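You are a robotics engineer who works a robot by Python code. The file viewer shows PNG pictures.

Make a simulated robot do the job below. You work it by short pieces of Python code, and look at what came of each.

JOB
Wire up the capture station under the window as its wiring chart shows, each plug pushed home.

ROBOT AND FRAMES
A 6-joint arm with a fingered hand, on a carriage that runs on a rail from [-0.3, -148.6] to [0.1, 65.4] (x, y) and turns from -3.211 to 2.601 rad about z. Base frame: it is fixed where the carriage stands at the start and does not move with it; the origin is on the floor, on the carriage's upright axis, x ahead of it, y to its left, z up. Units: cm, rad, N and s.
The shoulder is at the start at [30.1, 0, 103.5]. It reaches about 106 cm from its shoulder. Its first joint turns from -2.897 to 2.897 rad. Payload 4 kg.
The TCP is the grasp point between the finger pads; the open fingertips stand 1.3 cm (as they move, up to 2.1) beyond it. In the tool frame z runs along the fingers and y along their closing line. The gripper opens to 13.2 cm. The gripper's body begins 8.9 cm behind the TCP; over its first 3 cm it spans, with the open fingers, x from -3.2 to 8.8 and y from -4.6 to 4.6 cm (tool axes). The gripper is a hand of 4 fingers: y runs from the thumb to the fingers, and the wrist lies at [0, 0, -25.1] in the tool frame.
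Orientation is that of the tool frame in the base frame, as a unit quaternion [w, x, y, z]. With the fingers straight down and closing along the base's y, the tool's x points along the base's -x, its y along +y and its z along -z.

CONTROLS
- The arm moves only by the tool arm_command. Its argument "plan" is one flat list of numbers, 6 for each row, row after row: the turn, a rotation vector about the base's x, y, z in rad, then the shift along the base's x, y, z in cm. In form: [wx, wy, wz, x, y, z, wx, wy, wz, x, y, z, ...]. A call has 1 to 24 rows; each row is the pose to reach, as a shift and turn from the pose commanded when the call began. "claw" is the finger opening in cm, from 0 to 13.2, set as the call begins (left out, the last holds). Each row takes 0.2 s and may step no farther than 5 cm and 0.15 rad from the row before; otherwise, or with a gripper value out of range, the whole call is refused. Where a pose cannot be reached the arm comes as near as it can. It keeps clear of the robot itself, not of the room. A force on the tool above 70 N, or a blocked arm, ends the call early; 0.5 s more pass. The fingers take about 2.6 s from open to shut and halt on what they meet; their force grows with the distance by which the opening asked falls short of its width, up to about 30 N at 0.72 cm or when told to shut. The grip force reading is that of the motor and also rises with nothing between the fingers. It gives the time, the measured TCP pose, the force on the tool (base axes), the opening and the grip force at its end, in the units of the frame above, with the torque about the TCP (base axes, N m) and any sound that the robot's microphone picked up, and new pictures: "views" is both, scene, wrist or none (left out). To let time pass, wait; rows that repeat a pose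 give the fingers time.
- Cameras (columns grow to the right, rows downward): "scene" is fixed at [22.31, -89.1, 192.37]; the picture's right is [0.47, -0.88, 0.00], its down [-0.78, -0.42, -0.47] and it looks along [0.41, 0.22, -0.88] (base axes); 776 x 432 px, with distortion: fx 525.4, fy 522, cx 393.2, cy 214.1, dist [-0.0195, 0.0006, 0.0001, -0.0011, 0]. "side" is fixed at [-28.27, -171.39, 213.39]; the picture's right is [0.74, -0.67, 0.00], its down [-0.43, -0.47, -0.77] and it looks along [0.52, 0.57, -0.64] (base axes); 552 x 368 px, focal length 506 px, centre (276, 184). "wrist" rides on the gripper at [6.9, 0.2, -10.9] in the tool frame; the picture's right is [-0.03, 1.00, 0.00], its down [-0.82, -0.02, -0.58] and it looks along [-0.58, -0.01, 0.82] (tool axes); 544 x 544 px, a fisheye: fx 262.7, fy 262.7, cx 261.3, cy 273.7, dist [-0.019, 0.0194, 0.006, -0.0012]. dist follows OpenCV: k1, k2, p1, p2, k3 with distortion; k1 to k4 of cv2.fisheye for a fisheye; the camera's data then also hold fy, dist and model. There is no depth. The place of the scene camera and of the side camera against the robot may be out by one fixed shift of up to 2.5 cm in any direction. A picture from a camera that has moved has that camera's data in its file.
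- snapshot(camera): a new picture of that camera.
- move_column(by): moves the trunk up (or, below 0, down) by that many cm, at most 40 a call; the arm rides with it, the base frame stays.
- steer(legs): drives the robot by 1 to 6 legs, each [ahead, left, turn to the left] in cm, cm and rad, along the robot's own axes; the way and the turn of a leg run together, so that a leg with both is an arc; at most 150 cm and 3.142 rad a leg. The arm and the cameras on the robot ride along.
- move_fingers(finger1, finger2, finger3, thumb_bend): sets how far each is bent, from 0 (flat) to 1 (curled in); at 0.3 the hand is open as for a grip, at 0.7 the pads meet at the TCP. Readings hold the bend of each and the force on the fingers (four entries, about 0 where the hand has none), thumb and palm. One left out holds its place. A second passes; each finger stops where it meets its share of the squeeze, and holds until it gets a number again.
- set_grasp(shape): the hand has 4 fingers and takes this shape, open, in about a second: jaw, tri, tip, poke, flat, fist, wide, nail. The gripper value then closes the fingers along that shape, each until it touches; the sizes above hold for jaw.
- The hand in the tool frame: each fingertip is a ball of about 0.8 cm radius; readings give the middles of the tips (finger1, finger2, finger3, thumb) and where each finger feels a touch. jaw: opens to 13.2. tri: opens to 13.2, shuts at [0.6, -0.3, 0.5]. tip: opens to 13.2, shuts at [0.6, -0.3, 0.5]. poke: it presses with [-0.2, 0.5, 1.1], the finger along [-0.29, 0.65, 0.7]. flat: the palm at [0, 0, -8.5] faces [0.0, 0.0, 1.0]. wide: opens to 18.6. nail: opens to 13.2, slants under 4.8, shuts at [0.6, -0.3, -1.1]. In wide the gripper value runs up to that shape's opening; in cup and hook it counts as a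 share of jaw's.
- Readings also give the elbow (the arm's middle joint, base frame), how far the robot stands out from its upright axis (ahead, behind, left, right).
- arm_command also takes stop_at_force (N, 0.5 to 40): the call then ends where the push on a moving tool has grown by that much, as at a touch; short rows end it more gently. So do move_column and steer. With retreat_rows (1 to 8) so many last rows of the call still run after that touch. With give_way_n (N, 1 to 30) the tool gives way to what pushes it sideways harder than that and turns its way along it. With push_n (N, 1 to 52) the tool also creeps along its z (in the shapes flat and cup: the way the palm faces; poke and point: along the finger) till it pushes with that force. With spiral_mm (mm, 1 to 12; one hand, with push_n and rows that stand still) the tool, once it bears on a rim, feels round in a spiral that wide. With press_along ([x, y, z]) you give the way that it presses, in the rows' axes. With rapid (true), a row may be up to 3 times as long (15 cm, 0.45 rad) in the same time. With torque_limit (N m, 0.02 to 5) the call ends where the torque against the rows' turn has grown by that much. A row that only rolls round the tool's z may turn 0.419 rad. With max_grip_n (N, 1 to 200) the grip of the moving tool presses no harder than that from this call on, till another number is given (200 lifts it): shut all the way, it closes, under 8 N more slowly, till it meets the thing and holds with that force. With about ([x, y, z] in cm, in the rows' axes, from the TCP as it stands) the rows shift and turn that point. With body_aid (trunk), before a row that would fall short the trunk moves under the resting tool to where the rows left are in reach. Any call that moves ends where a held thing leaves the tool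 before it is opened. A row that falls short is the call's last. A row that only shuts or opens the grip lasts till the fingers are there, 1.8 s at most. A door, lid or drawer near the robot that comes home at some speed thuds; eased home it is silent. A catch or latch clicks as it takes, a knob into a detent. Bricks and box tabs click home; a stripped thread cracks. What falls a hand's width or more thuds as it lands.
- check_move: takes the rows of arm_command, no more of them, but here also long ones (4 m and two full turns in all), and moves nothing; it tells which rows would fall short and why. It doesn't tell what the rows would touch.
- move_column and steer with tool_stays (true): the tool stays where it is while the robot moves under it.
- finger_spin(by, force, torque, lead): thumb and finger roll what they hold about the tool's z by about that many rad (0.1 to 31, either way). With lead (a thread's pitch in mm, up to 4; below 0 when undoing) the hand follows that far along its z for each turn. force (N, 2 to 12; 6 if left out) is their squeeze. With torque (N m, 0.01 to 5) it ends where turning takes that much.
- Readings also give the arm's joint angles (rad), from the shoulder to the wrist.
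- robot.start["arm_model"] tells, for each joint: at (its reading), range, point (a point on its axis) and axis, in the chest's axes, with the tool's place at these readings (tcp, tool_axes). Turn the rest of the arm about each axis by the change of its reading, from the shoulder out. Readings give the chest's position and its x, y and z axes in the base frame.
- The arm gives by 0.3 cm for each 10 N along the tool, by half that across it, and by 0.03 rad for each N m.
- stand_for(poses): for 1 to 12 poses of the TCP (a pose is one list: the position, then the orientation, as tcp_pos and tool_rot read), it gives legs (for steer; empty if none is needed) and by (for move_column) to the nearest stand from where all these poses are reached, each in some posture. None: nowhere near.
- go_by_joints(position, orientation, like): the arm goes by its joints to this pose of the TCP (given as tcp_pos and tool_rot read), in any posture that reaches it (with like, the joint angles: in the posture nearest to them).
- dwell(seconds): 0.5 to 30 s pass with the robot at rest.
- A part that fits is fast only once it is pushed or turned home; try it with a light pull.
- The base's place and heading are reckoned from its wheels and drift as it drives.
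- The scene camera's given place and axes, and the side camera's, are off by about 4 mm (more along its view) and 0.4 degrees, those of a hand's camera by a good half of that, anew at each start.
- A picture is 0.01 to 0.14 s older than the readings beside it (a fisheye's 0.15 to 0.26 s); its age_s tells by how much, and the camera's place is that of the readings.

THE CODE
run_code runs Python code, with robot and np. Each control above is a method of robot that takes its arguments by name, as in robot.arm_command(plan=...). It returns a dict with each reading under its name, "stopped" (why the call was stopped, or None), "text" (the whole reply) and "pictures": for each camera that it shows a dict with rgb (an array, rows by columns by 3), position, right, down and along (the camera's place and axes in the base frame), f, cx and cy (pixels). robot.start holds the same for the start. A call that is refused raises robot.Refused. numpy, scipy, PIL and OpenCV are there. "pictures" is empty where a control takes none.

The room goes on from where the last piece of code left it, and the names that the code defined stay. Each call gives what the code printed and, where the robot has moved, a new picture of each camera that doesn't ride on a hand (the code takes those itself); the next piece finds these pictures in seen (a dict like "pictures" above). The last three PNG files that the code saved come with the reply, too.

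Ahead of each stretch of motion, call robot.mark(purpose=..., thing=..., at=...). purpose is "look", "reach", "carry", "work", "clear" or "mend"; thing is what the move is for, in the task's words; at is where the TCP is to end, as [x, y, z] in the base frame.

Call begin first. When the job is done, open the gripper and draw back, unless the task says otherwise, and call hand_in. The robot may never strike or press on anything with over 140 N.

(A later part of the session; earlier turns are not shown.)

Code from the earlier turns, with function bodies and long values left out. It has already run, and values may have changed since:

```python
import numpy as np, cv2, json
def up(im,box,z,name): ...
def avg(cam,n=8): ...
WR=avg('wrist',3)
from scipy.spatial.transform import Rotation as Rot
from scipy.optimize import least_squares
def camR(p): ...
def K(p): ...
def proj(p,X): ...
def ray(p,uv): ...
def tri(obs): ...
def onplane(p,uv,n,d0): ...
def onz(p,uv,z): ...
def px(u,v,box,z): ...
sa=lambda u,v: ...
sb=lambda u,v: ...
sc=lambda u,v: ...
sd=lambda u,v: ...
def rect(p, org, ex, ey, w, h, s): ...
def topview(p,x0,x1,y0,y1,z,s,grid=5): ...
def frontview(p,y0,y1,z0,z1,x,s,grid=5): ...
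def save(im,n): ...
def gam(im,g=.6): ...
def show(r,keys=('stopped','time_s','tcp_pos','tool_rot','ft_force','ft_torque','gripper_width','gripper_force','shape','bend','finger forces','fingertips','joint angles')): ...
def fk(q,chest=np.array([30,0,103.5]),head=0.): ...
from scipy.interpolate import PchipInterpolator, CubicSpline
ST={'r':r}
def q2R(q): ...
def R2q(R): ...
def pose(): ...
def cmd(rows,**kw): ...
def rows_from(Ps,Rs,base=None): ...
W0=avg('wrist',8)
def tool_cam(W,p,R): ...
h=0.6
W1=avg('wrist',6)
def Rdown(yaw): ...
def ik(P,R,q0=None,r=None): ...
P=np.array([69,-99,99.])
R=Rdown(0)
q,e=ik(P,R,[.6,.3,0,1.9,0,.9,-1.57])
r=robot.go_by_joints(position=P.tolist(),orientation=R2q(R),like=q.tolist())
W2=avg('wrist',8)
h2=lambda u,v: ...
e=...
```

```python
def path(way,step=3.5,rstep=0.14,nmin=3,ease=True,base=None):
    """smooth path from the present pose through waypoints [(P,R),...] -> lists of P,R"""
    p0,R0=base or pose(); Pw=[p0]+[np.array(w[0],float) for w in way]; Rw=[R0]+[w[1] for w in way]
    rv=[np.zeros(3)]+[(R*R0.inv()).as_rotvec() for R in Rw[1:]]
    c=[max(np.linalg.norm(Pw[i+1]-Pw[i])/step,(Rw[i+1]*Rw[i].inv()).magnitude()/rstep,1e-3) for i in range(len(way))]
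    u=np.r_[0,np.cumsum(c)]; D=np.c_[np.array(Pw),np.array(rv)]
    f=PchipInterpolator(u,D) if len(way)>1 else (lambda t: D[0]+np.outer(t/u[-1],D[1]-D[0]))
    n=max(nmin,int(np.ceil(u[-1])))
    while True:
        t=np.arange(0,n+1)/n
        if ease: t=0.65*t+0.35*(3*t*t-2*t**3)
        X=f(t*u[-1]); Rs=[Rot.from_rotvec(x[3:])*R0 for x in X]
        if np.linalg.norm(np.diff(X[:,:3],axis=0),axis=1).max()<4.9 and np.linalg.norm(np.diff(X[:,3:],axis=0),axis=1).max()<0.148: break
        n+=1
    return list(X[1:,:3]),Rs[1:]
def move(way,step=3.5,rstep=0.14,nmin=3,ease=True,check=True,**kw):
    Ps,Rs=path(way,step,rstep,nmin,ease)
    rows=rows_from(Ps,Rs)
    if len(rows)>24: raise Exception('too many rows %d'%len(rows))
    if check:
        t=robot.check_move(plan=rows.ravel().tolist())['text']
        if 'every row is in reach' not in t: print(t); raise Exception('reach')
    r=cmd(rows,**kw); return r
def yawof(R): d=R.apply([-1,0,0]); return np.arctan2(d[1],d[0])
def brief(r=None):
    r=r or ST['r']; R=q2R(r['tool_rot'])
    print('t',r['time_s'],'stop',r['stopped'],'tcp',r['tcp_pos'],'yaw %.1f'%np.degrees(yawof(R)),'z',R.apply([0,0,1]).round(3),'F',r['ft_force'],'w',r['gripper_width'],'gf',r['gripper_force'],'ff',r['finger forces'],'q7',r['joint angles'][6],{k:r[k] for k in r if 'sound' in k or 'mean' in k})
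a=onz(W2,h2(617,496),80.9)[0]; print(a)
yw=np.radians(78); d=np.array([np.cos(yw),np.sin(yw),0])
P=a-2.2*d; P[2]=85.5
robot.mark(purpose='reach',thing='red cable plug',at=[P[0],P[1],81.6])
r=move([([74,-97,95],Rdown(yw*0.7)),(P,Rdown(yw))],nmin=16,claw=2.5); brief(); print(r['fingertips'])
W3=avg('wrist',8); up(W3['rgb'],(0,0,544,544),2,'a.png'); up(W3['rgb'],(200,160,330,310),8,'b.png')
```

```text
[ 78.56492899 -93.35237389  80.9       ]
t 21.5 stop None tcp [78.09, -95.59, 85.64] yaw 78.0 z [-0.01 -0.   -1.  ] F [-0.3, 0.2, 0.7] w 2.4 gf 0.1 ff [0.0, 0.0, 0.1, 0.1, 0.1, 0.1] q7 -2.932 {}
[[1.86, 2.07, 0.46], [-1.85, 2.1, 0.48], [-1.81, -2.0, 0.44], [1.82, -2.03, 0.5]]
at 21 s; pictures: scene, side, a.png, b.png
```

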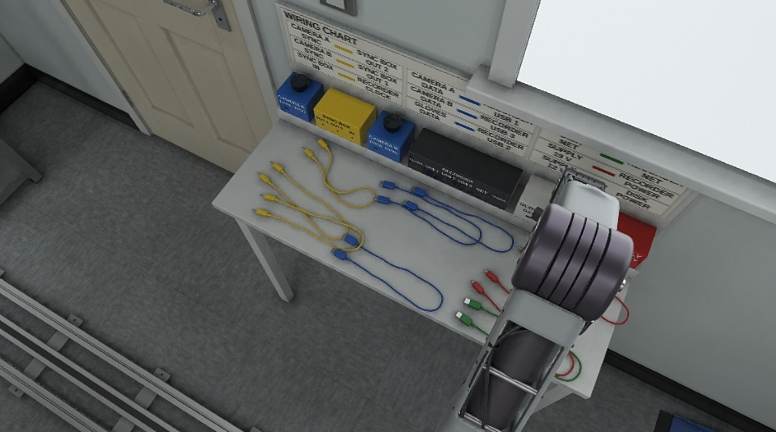

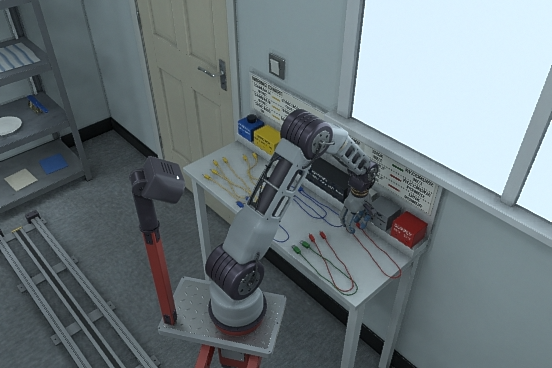

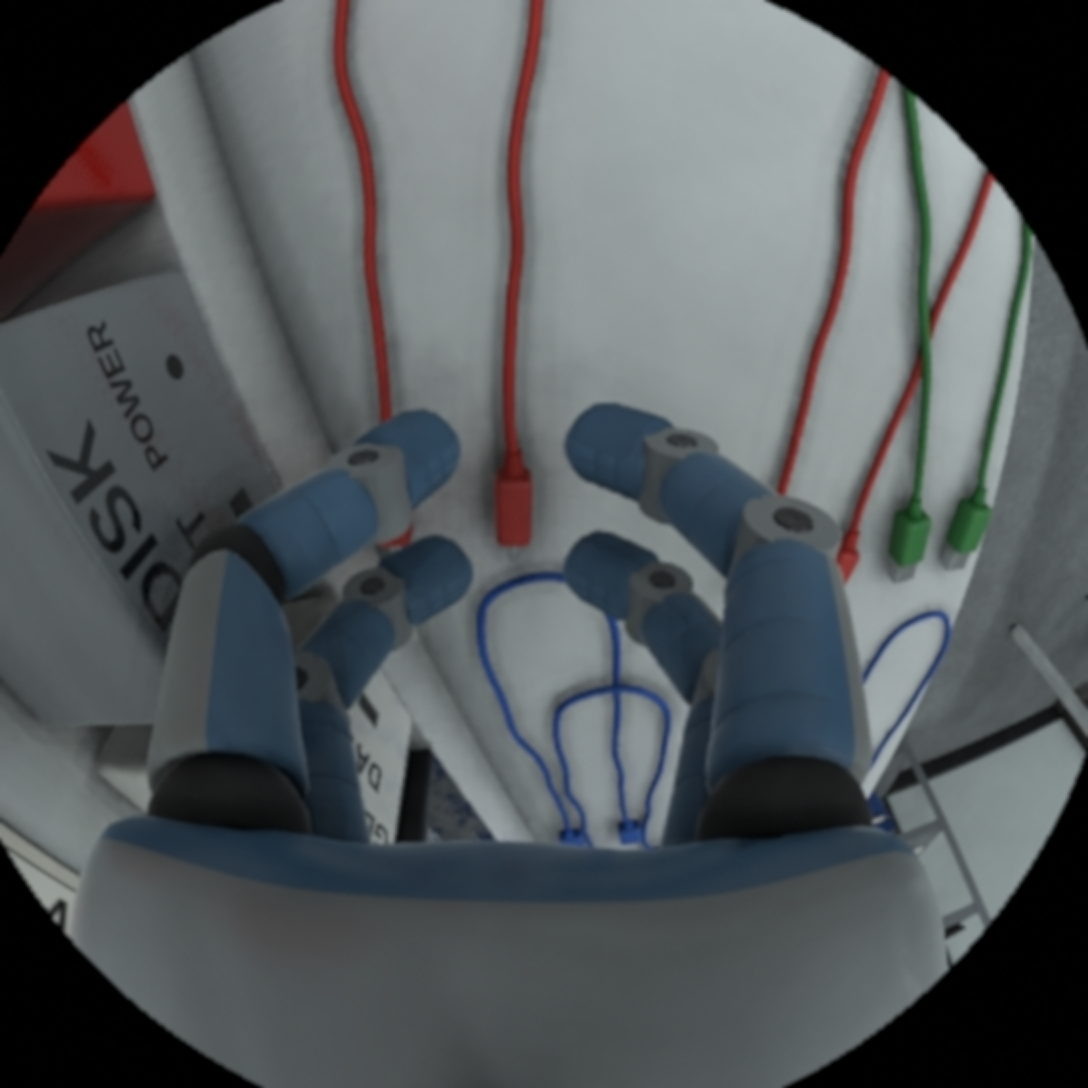

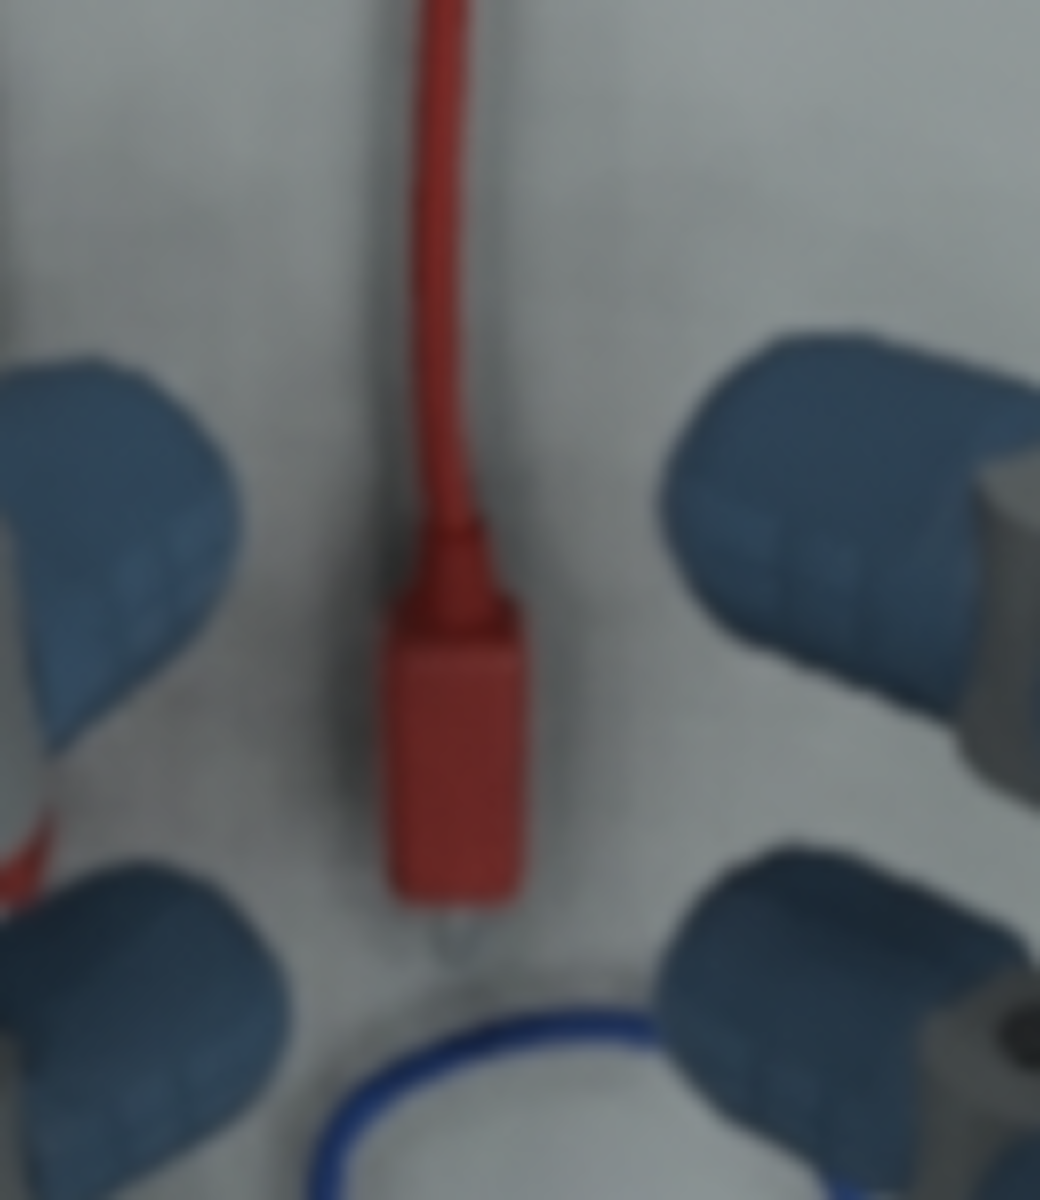

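```python
p_,R_=pose(); TC=tool_cam(W3,p_,R_); print({k:TC[k].round(3) for k in('position','right','down','along')})
for n_,uv,x in[('dist',(682,440),2.6),('mid',(793,519),2.7),('dist_th',(364,457),2.6),('dist2',(662,579),-1.0),('mid3',(299,678),-.9)]:
    print(n_,onplane(TC,h2(*uv),[1,0,0],x).round(2))
print(proj(TC,ST['r']['fingertips'])*2)
b8=lambda u,v:px(u,v,(200,160),8)
for z in(81.2,81.5):
    print(onz(W3,[b8(387,643),b8(527,643),b8(392,903),b8(521,903)],z).round(2))
for k,(a,b) in {'dpow':((175,367),(477,624)),'glov':((368,712),(669,619)),'Ga':((911,532),(725,229)),'Gb':((971,522),(731,161)),'R1b':((514,512),(617,497))}.items():
    X,e=tri([(W3,h2(*a)),(W2,h2(*b))]); print(k,X.round(2),e)
save(topview(W3,74,84,-100,-88,81.3,80,1),'a.png');save(topview(W2,74,84,-100,-88,81.3,80,1),'b.png')
save(gam(frontview(W3,-106,-94,80,92,84.4,80,1)),'c.png')
```

```text
{'position': array([  7.015,   0.132, -10.972]), 'right': array([-0.027,  1.   ,  0.001]), 'down': array([-0.815, -0.021, -0.579]), 'along': array([-0.578, -0.016,  0.816])}
dist [[ 2.6   3.42 -0.87]]
mid [[ 2.7   4.51 -4.22]]
dist_th [[ 2.6  -3.3  -1.36]]
dist2 [[-1.    3.34 -1.12]]
mid3 [[-0.9  -4.78 -4.35]]
[[609.81749973 444.90749885]
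 [602.4918161  567.65570851]
 [454.48866285 570.4689519 ]
 [439.1479917  449.68963788]]
[[ 79.25 -94.68  81.2 ]
 [ 78.12 -94.4   81.2 ]
 [ 79.89 -92.14  81.2 ]
 [ 78.77 -91.86  81.2 ]]
[[ 79.2  -94.83  81.5 ]
 [ 78.09 -94.56  81.5 ]
 [ 79.83 -92.34  81.5 ]
 [ 78.73 -92.06  81.5 ]]
dpow [  84.56 -102.26   86.32] [0.19, 0.19]
glov [ 84.58 -90.26  86.35] [0.19, 0.19]
Ga [ 61.6  -87.81  80.41] [0.04, 0.04]
Gb [ 57.62 -87.65  80.59] [0.01, 0.01]
R1b [ 78.95 -93.17  80.62] [0.17, 0.17]
at 21 s; pictures: a.png, b.png, c.png
```

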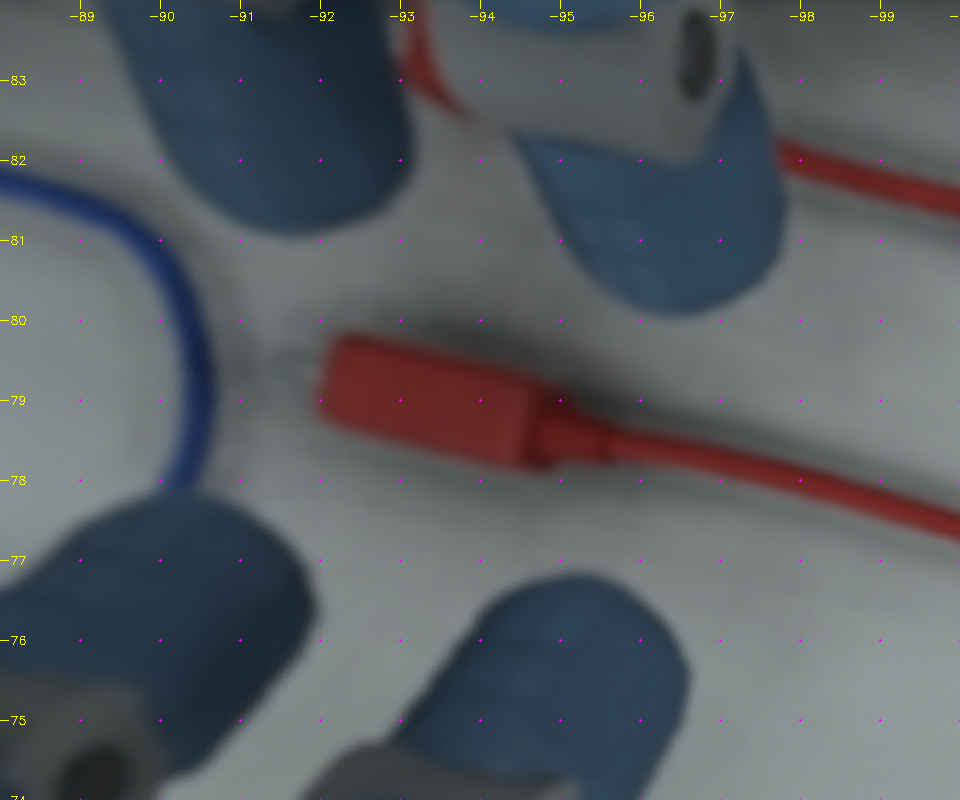

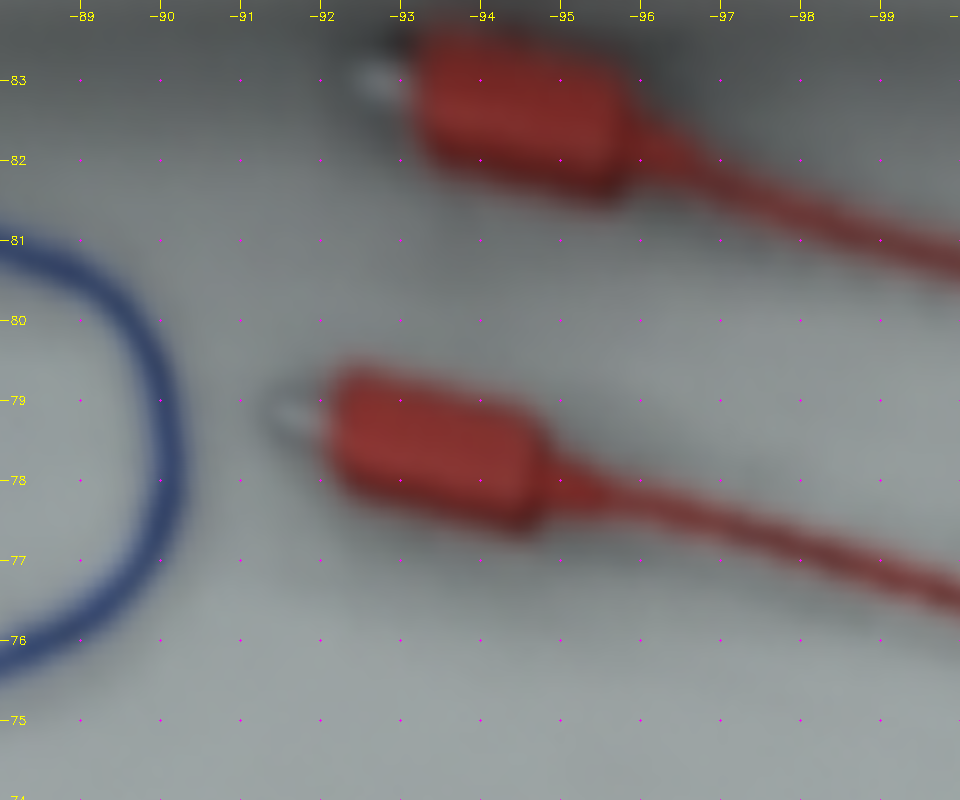

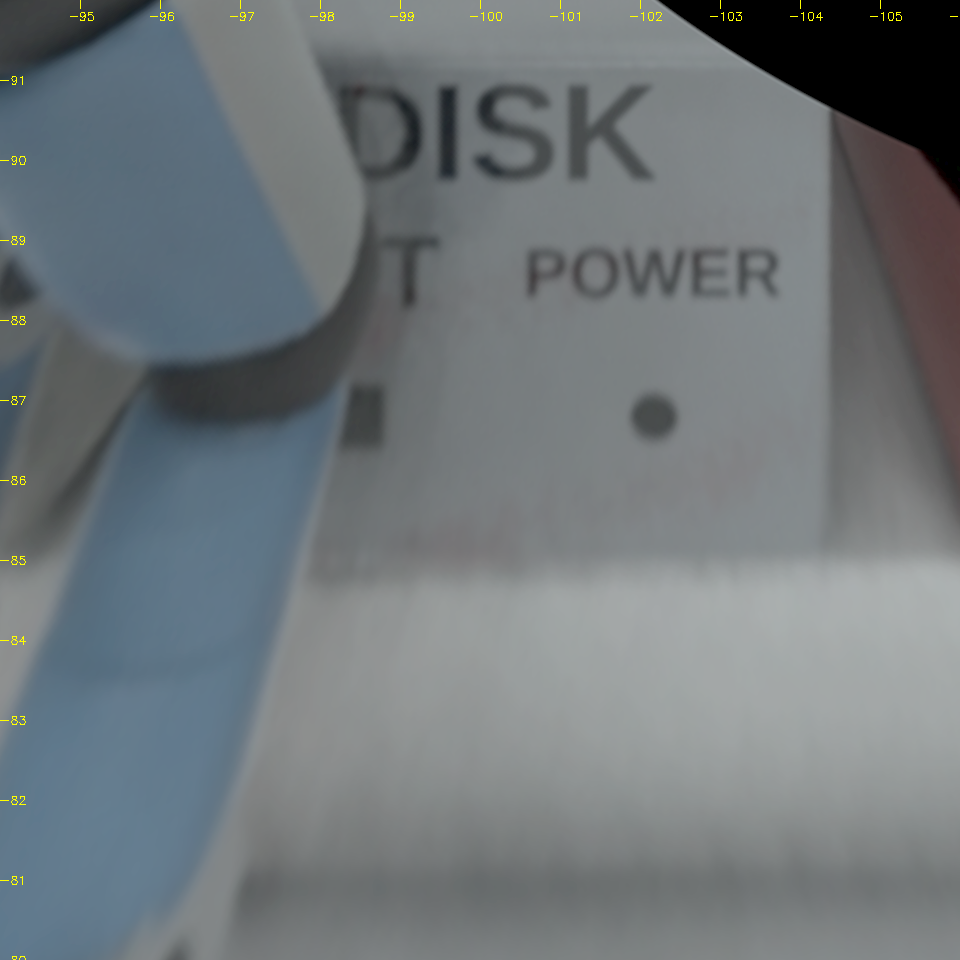

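```python
np.set_printoptions(suppress=True,linewidth=160)
for W,p,q in[(WR,[9.1,-45.11,114.52],[0,0,1,0]),(W0,[58.64,-40.68,114.53],[-0.003,-0.707,0.707,0]),(W1,[71.04,-113.24,114.59],[0.001,0.882,-0.47,0]),(W2,[69.06,-99,98.92],[0,0,1,-.001]),(W3,ST['r']['tcp_pos'],ST['r']['tool_rot'])]:
    c=tool_cam(W,np.array(p),q2R(q)); print(c['position'].round(3),c['right'].round(4),c['along'].round(4),W['position'])
for i in range(3):
    x=robot.snapshot(camera='wrist'); print({k:v for k,v in x.items() if k!='pictures'}, x['pictures']['wrist']['position'],x['pictures']['wrist']['along'])
print(robot.start['pictures']['wrist']['position'])
print(robot.check_move(plan=[0,0,0,0,0,0])['text'])
print(ST['r']['text'])
print(fk(ST['r']['joint angles'],np.array(ST['r']['chest position']),0.5955)[0])
```

```text
[  6.94   0.17 -10.96] [-0.0253  0.9997  0.0001] [-0.5768 -0.0146  0.8168] [  2.16 -44.94 125.48]
[  6.807   0.237 -10.97 ] [-0.0267  0.9996  0.0018] [-0.5785 -0.017   0.8155] [ 58.45 -47.44 125.53]
[  6.983   0.078 -11.043] [-0.0261  0.9996  0.0005] [-0.5772 -0.0155  0.8164] [  74.88 -119.06  125.64]
[  6.99    0.148 -10.97 ] [-0.0272  0.9997  0.0007] [-0.5754 -0.0163  0.8177] [ 62.07 -98.83 109.89]
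[  7.015   0.132 -10.972] [-0.0265  0.9997  0.001 ] [-0.5784 -0.0162  0.8157] [  76.61 -102.42   96.63]
{'stopped': None, 'text': 'taken', 'taken': ''} [  76.61 -102.42   96.63] [ 0.1281  0.562  -0.8172]
{'stopped': None, 'text': 'taken', 'taken': ''} [  76.61 -102.42   96.63] [ 0.1281  0.562  -0.8172]
{'stopped': None, 'text': 'taken', 'taken': ''} [  76.61 -102.42   96.63] [ 0.1281  0.562  -0.8172]
[  2.16 -44.94 125.48]
every row is in reach
fingertips at the last pose, as now bent (base frame): [[75.7, -96.8, 85.1], [76.5, -93.3, 85.1], [80.4, -94.2, 85.1], [79.6, -97.7, 85.1]]
time_s: 21.5
tcp_pos: [78.09, -95.59, 85.64]
tool_rot: [-0.004, -0.629, 0.777, 0.003]
ft_force: [-0.3, 0.2, 0.7]
ft_torque: [0.0, -0.03, -0.01]
gripper_width: 2.4
gripper_force: 0.1
shape: jaw
bend: [0.63, 0.63, 0.63, 0.63]
finger forces: [0.0, 0.0, 0.1, 0.1, 0.1, 0.1]
fingertips: [[1.86, 2.07, 0.46], [-1.85, 2.1, 0.48], [-1.81, -2.0, 0.44], [1.82, -2.03, 0.5]]
joint angles: [0.595, 0.572, 0.0, 1.869, 0.0, 0.709, -2.932]
elbow: [50.98, -95.55, 136.99]
joints allow a turn about the tool's z of: [5.934, 0.0]
trunk travel left (down, up): [-35.0, 27.8]
robot x, y, heading: [-0.6, -112.55, 0.598]
stands out: [123.8, 44.1, 173.4, 56.3]
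chest position: [24.72, -95.46, 103.5]
chest axes: [[0.8279, 0.5609, 0.0], [-0.5609, 0.8279, 0.0], [0.0, 0.0, 1.0]]
[ 78.13115933 -95.43287244  85.6982055 ]
at 21 s; pictures: scene, side
```

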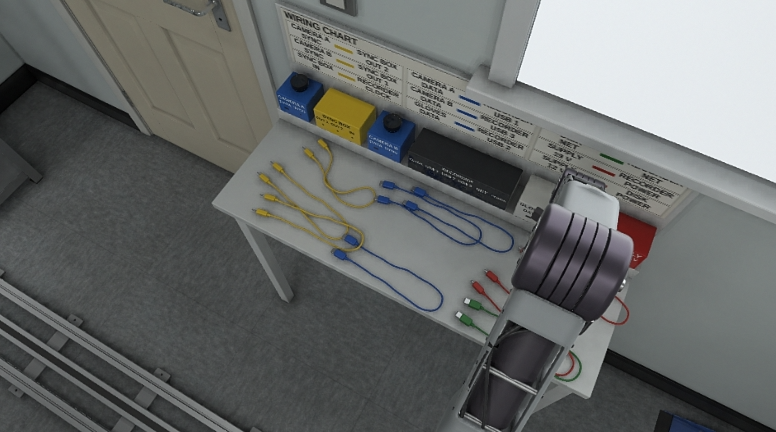

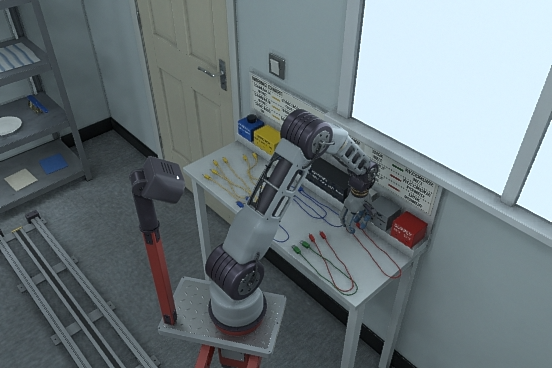

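```python
# nominal camera-in-tool (mean of readings), and my correction
NOMp=np.array([6.947,0.153,-10.98])
M=np.array([[-0.0264,0.9997,0.0008],[-0.8155,-0.0211,-0.578],[-0.5772,-0.0159,0.8164]]); U_,_,V_=np.linalg.svd(M); NOMR=U_@V_
CAL={'dp':np.array([-0.11,0.24,0.]),'dr':np.zeros(3)}
def handpose(W):
    Rm=camR(W); U,_,V=np.linalg.svd(Rm); Rm=U@V
    R=Rm.T@NOMR
    return np.array(W['position'])-R@NOMp, Rot.from_matrix(R)
def fix(W,cal=None):
    cal=cal or CAL; p,R=handpose(W); c=dict(W)
    c['position']=p+R.apply(NOMp+cal['dp']); ax=(R*Rot.from_rotvec(cal['dr'])).apply(NOMR)
    c['right'],c['down'],c['along']=ax; return c
def pose():
    W=robot.snapshot(camera='wrist')['pictures']['wrist']; return handpose(W)
print(pose()[0],pose()[1].apply([0,0,1]))
c=onz(fix(W3),[b8(387,643),b8(527,643),b8(392,903),b8(521,903)],81.2).mean(0); print(c)
yw=np.radians(75.7); d=np.array([np.cos(yw),np.sin(yw),0]); P=c-2.25*d
r=move([([P[0],P[1],82.2],Rdown(yw))],step=1.0,claw=2.1); brief()
r=move([([P[0],P[1],80.9],Rdown(yw))],step=0.1,ease=False,stop_at_force=2.0); brief(); print(pose()[0]); print(r['text'])
W4=avg('wrist',6); up(W4['rgb'],(180,170,340,330),7,'a.png')
```

```text
[ 78.10209711 -95.65195281  85.63855781] [-0.00956552  0.00049271 -0.99995413]
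[ 78.79469978 -93.11164911  81.2       ]
t 22.7 stop None tcp [78.18, -95.1, 82.12] yaw 75.6 z [ 0.007 -0.002 -1.   ] F [-0.2, -1.4, 0.5] w 2.06 gf 0.0 ff [0.1, 0.0, 0.0, 0.0, 0.1, 0.0] q7 -2.883 {}
t 24.9 stop stopped in row 9: the force on the tool changed by as much as was asked; the commanded pose now lies on the row's line, as far along as the tool got tcp [78.3, -95.17, 81.58] yaw 75.6 z [ 0.008 -0.001 -1.   ] F [0.0, 1.4, 0.6] w 2.09 gf 0.1 ff [0.0, 0.2, 0.0, 0.0, 0.0, 0.1] q7 -2.885 {}
[ 78.32298646 -95.12005768  81.3038013 ]
time_s: 24.9
tcp_pos: [78.3, -95.17, 81.58]
tool_rot: [0.003, -0.613, 0.79, -0.003]
ft_force: [0.0, 1.4, 0.6]
ft_torque: [0.03, 0.01, 0.0]
gripper_width: 2.09
gripper_force: 0.1
shape: jaw
bend: [0.64, 0.64, 0.64, 0.64]
finger forces: [0.0, 0.2, 0.0, 0.0, 0.0, 0.1]
fingertips: [[1.71, 1.87, 0.61], [-1.84, 1.71, 0.51], [-1.81, -1.78, 0.49], [1.87, -1.75, 0.51]]
touch: [-, [-1.81, 1.68, 1.47], -, -]
joint angles: [0.588, 0.639, 0.0, 1.892, -0.002, 0.602, -2.885]
elbow: [53.27, -95.55, 135.32]
joints allow a turn about the tool's z of: [5.76, 0.0]
trunk travel left (down, up): [-35.0, 27.8]
robot x, y, heading: [-0.6, -112.55, 0.598]
stands out: [123.8, 44.0, 173.4, 56.3]
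chest position: [24.71, -95.46, 103.5]
chest axes: [[0.8279, 0.5609, 0.0], [-0.5609, 0.8279, 0.0], [0.0, 0.0, 1.0]]
stopped in row 9: the force on the tool changed by as much as was asked; the commanded pose now lies on the row's line, as far along as the tool got
at 25 s; pictures: scene, side, a.png
```

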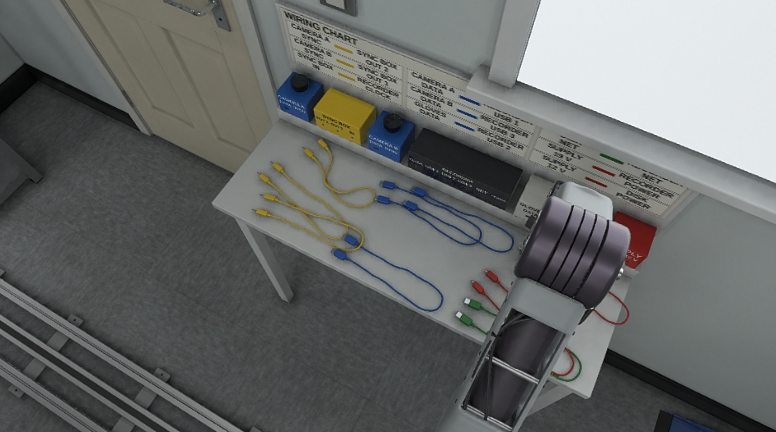

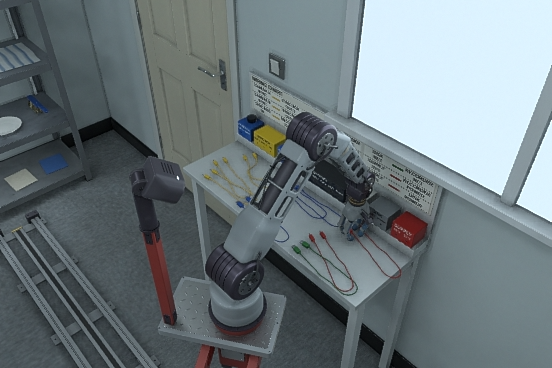

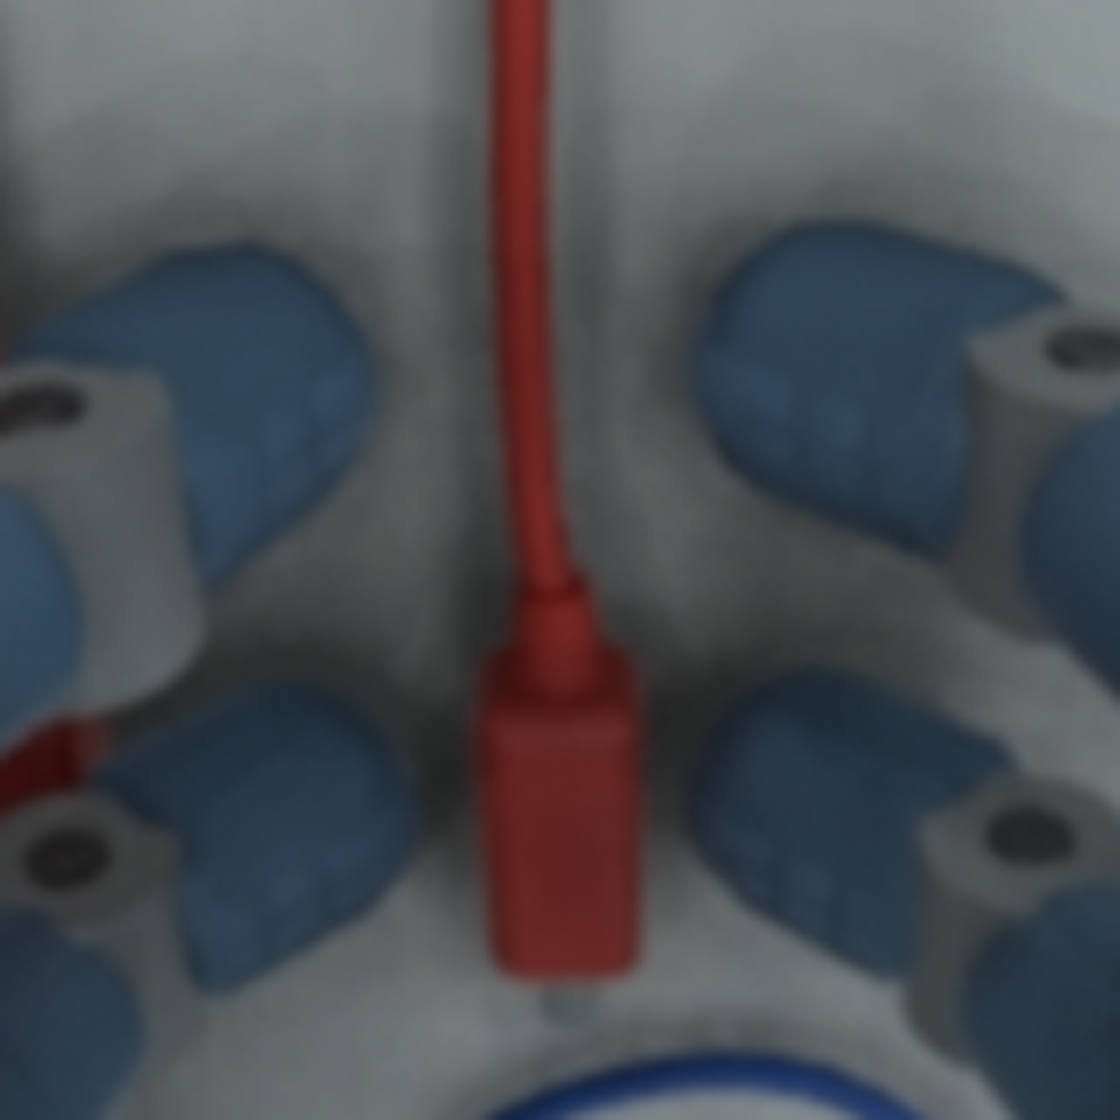

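```python
r=cmd([[0,0,0,0,0,0.02]]*3,claw=0.45); brief(); print(pose()[0]); print(r['fingertips'],r.get('touch'))
W5=avg('wrist',6); up(W5['rgb'],(180,170,340,330),7,'a.png')
```

```text
t 26.8 stop None tcp [78.3, -95.17, 81.57] yaw 75.6 z [ 0.007 -0.002 -1.   ] F [-0.1, -0.1, 0.4] w 0.81 gf 18.1 ff [0.0, 18.1, 18.2, 0.0, 0.0, 0.0] q7 -2.885 {'mean force': [0.02, -0.11, 0.1]}
[ 78.31533608 -95.11196213  81.29305021]
[[1.81, 0.46, 0.06], [-1.78, 1.11, 0.41], [-1.82, -1.14, 0.36], [1.78, -0.59, 0.2]] [None, [-1.86, 0.53, 0.49], [-1.85, -0.67, 0.45], None]
at 28 s; pictures: scene, side, a.png
```

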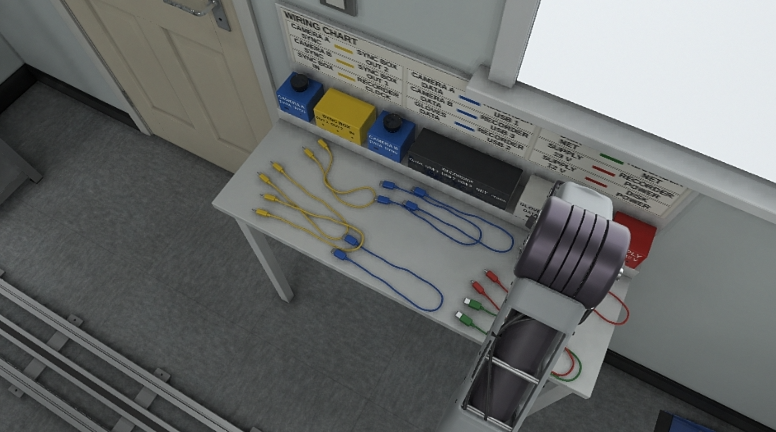

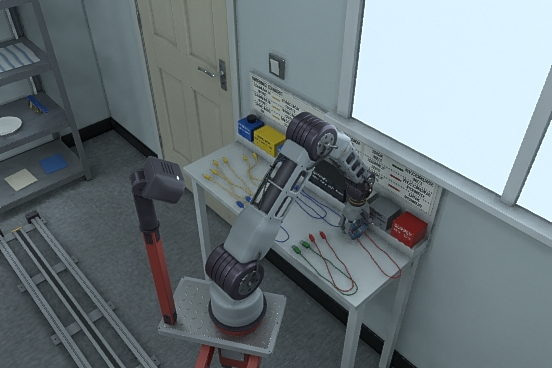

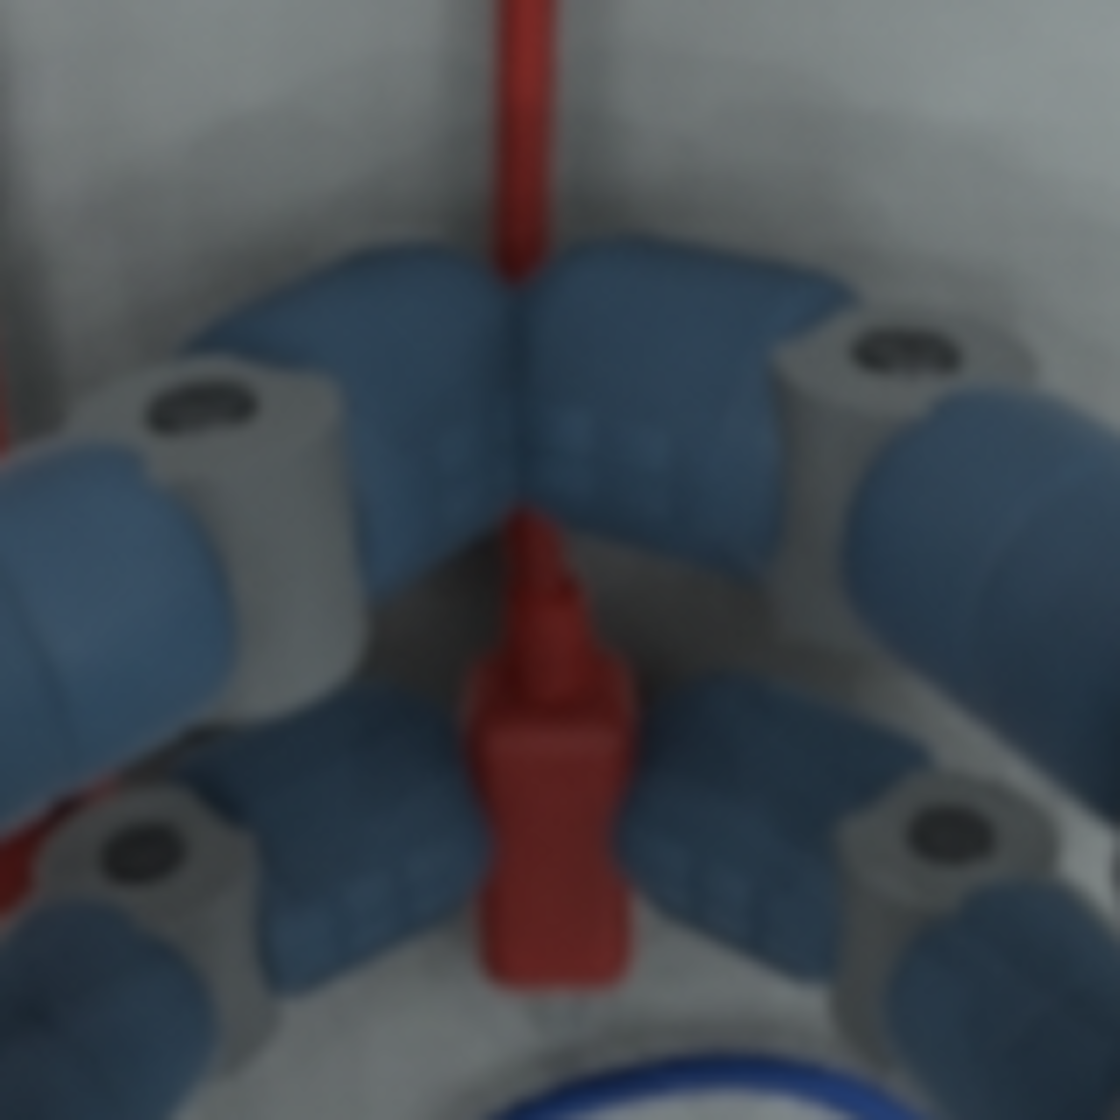

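```python
X,e=tri([(fix(W3),h2(175,367)),(fix(W2),h2(477,624))]); print(X,e)
p0,R0=pose()
robot.mark(purpose='carry',thing='red plug to DISK POWER',at=[80.9,-102.1,87.1])
r=move([(p0+[0,0,2.5],R0),([76.8,-99.5,87.0],Rdown(0.6)),([77.8,X[1],87.1],Rdown(0))],rstep=0.12); brief(); print(pose()[0])
W6=avg('wrist',8); up(W6['rgb'],(180,210,340,370),7,'a.png'); up(W6['rgb'],(0,0,544,544),2,'b.png')
```

```text
[  84.25429889 -102.03596736   86.5986374 ] [0.07, 0.07]
t 28.6 stop stopped in row 1: the held thing left the tool; the commanded pose is now the measured one tcp [78.24, -95.26, 81.63] yaw 75.7 z [ 0.008 -0.001 -1.   ] F [0.2, 0.7, 1.5] w 0.54 gf 0.0 ff [0.0, 3.1, 3.0, 0.0, 0.0, 0.0] q7 -2.887 {}
[ 78.15306964 -95.27199003  81.53653456]
at 29 s; pictures: scene, side, a.png, b.png
```

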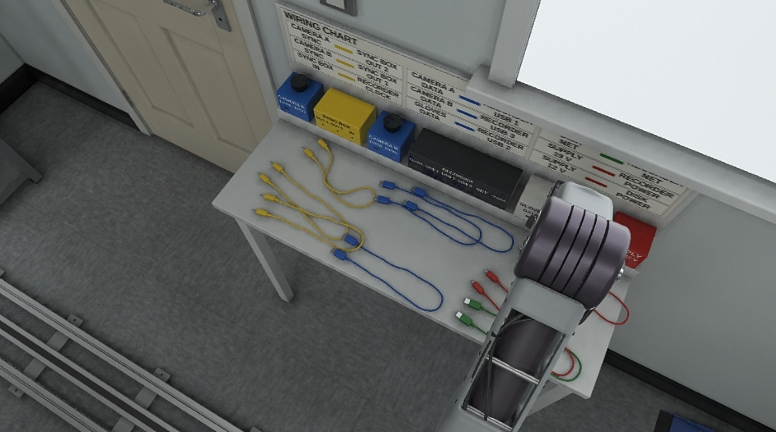

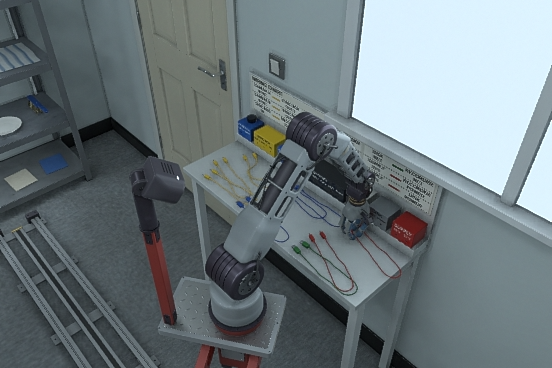

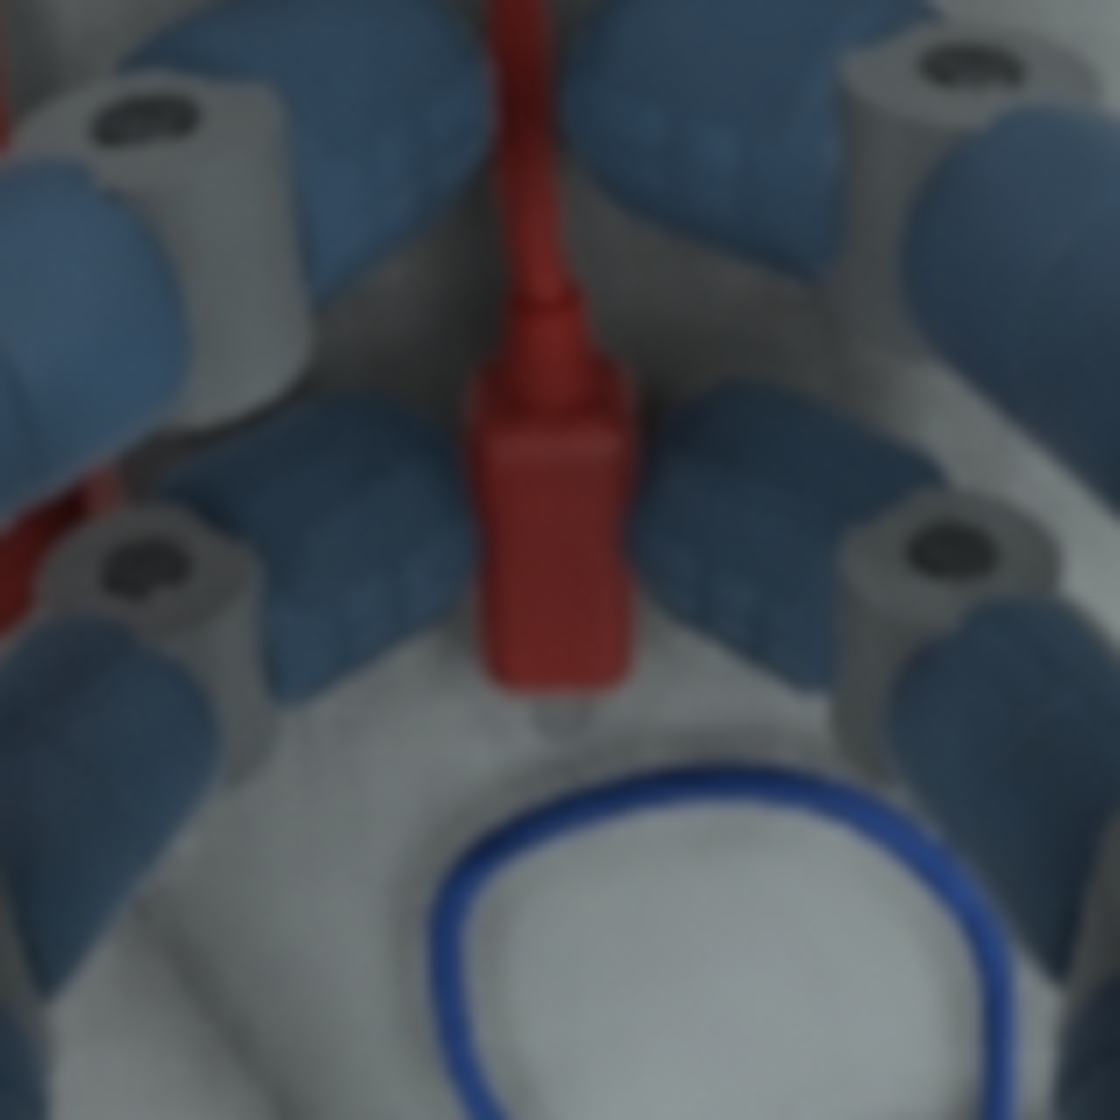

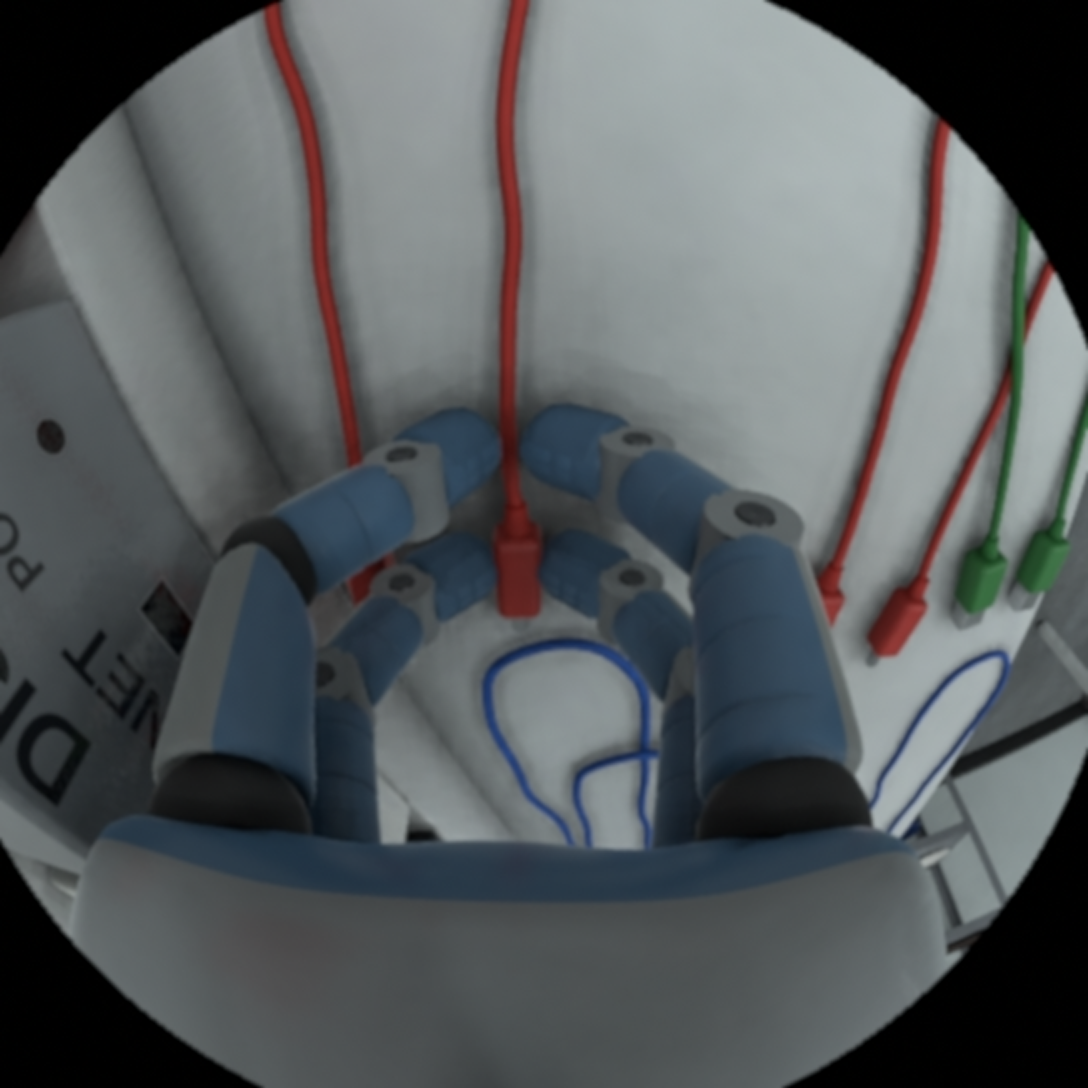

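```python
robot.mark(purpose='mend',thing='red cable plug',at=[78.2,-95.2,81.3])
r=cmd([[0,0,0,0,0,-0.2]]); brief(); print(pose()[0])
r=robot.move_fingers(finger2=0.8,finger3=0.8); ST['r']=r; brief(); print(r['text'])
W7=avg('wrist',6); up(W7['rgb'],(180,210,340,370),7,'a.png')
```

```text
t 29.3 stop None tcp [78.2, -95.17, 81.51] yaw 75.9 z [ 0.007  0.001 -1.   ] F [-0.7, 0.0, 3.1] w 0.6 gf 0.0 ff [0.1, 7.5, 5.4, 0.1, 0.1, 0.1] q7 -2.889 {}
[ 78.20228494 -95.10589196  81.38187298]
t 30.2 stop None tcp [78.21, -95.17, 81.46] yaw 75.9 z [ 0.006 -0.001 -1.   ] F [-0.2, -0.1, 2.8] w 0.51 gf 11.2 ff [0.1, 11.6, 10.9, 0.0, 0.1, 0.0] q7 -2.887 {'mean force': [-0.15, 0.03, 3.12]}
time_s: 30.2
tcp_pos: [78.21, -95.17, 81.46]
tool_rot: [0.002, -0.615, 0.789, -0.002]
ft_force: [-0.2, -0.1, 2.8]
mean force: [-0.15, 0.03, 3.12]
ft_torque: [0.05, -0.01, 0.03]
gripper_width: 0.51
gripper_force: 11.2
shape: fingers
bend: [0.69, 0.68, 0.68, 0.68]
finger forces: [0.1, 11.6, 10.9, 0.0, 0.1, 0.0]
fingertips: [[1.82, 1.03, 0.53], [-1.81, 1.19, 0.51], [-1.76, -1.19, 0.58], [1.84, -1.13, 0.5]]
touch: [-, [-1.76, 0.71, 0.69], [-1.8, -0.73, 0.59], -]
joint angles: [0.59, 0.641, 0.0, 1.892, 0.0, 0.602, -2.887]
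elbow: [53.32, -95.51, 134.88]
trunk travel left (down, up): [-35.0, 27.8]
robot x, y, heading: [-0.6, -112.55, 0.598]
stands out: [123.8, 44.1, 173.4, 56.3]
chest position: [24.71, -95.46, 103.5]
chest axes: [[0.8279, 0.5609, 0.0001], [-0.5609, 0.8279, 0.0], [-0.0001, 0.0, 1.0]]
at 30 s; pictures: scene, side, a.png
```

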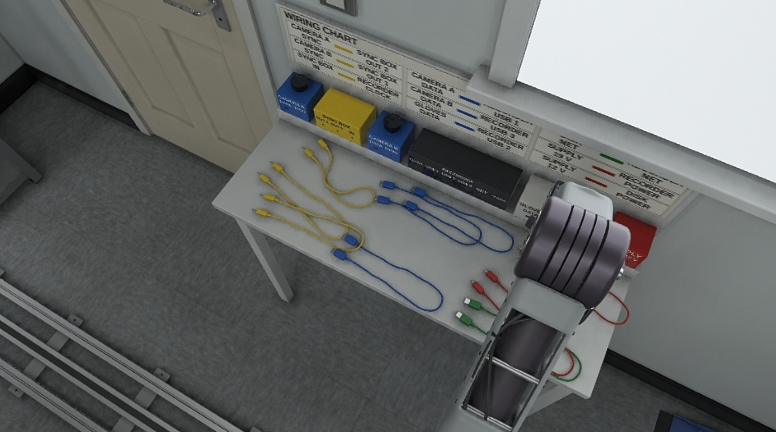

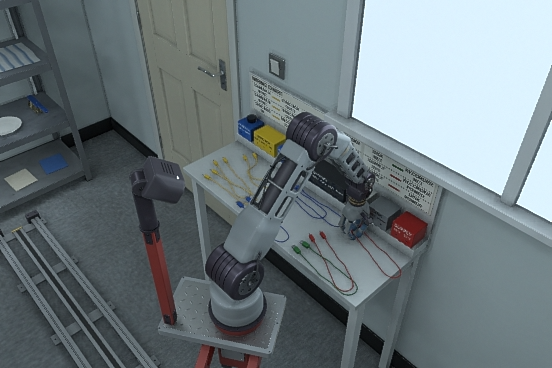

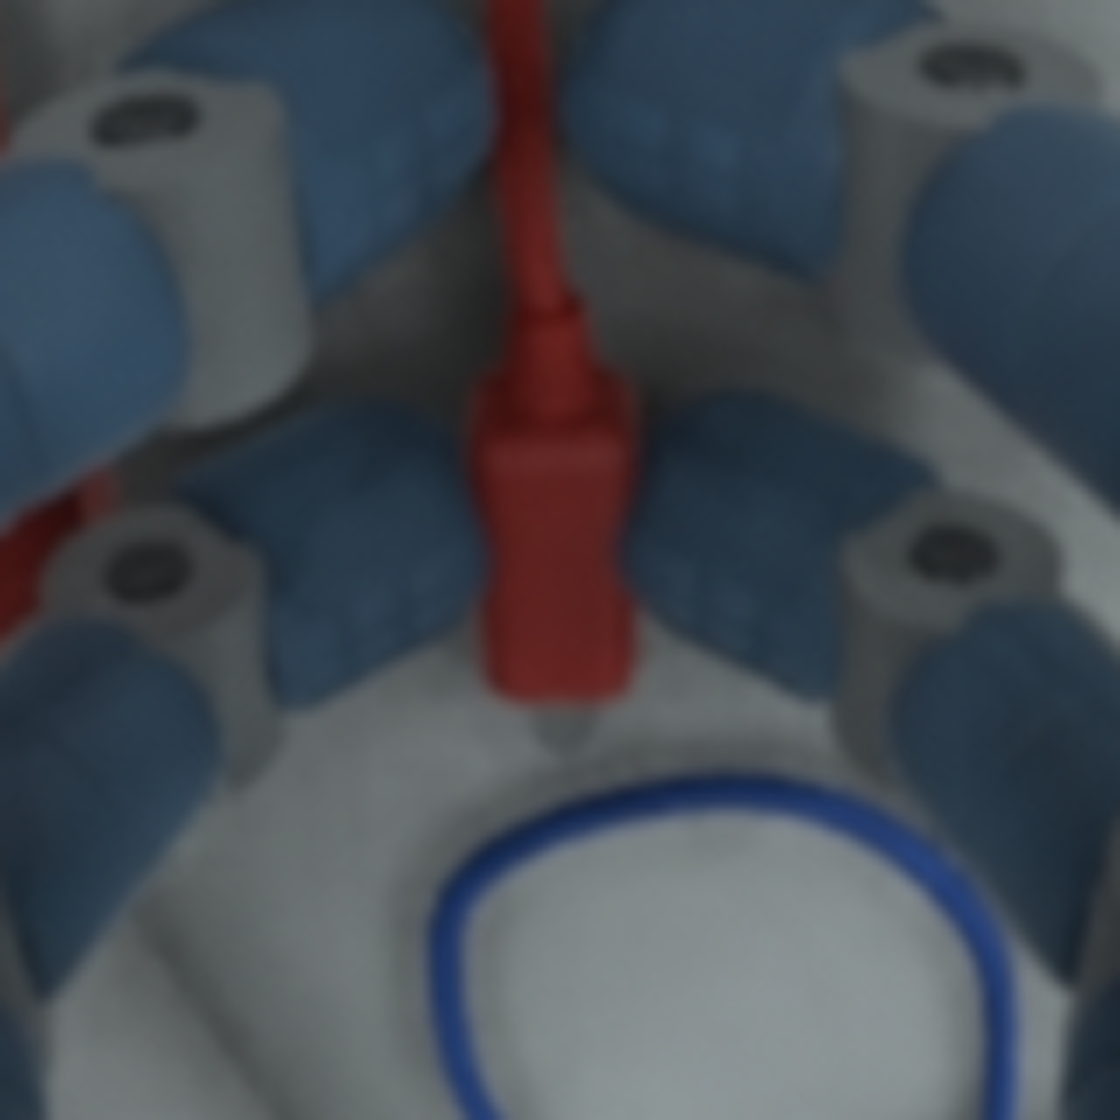

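```python
p0,R0=pose()
robot.mark(purpose='carry',thing='red plug to DISK POWER',at=[80.9,-102.1,87.1])
r=move([(p0+[0,0,2.5],R0),([76.8,-99.5,87.0],Rdown(0.6)),([77.8,X[1],87.2],Rdown(0))],rstep=0.12); brief(); print(pose()[0])
W8=avg('wrist',8); up(W8['rgb'],(180,210,340,370),7,'a.png'); up(W8['rgb'],(0,0,544,544),2,'b.png')
```

```text
t 33.7 stop None tcp [77.81, -102.27, 87.14] yaw 0.0 z [ 0.    -0.002 -1.   ] F [0.9, -0.3, -0.1] w 0.52 gf 10.0 ff [0.0, 9.8, 9.8, 0.1, 0.2, 0.1] q7 -1.693 {}
[  77.78983964 -102.21741753   87.13503496]
at 34 s; pictures: scene, side, a.png, b.png
```

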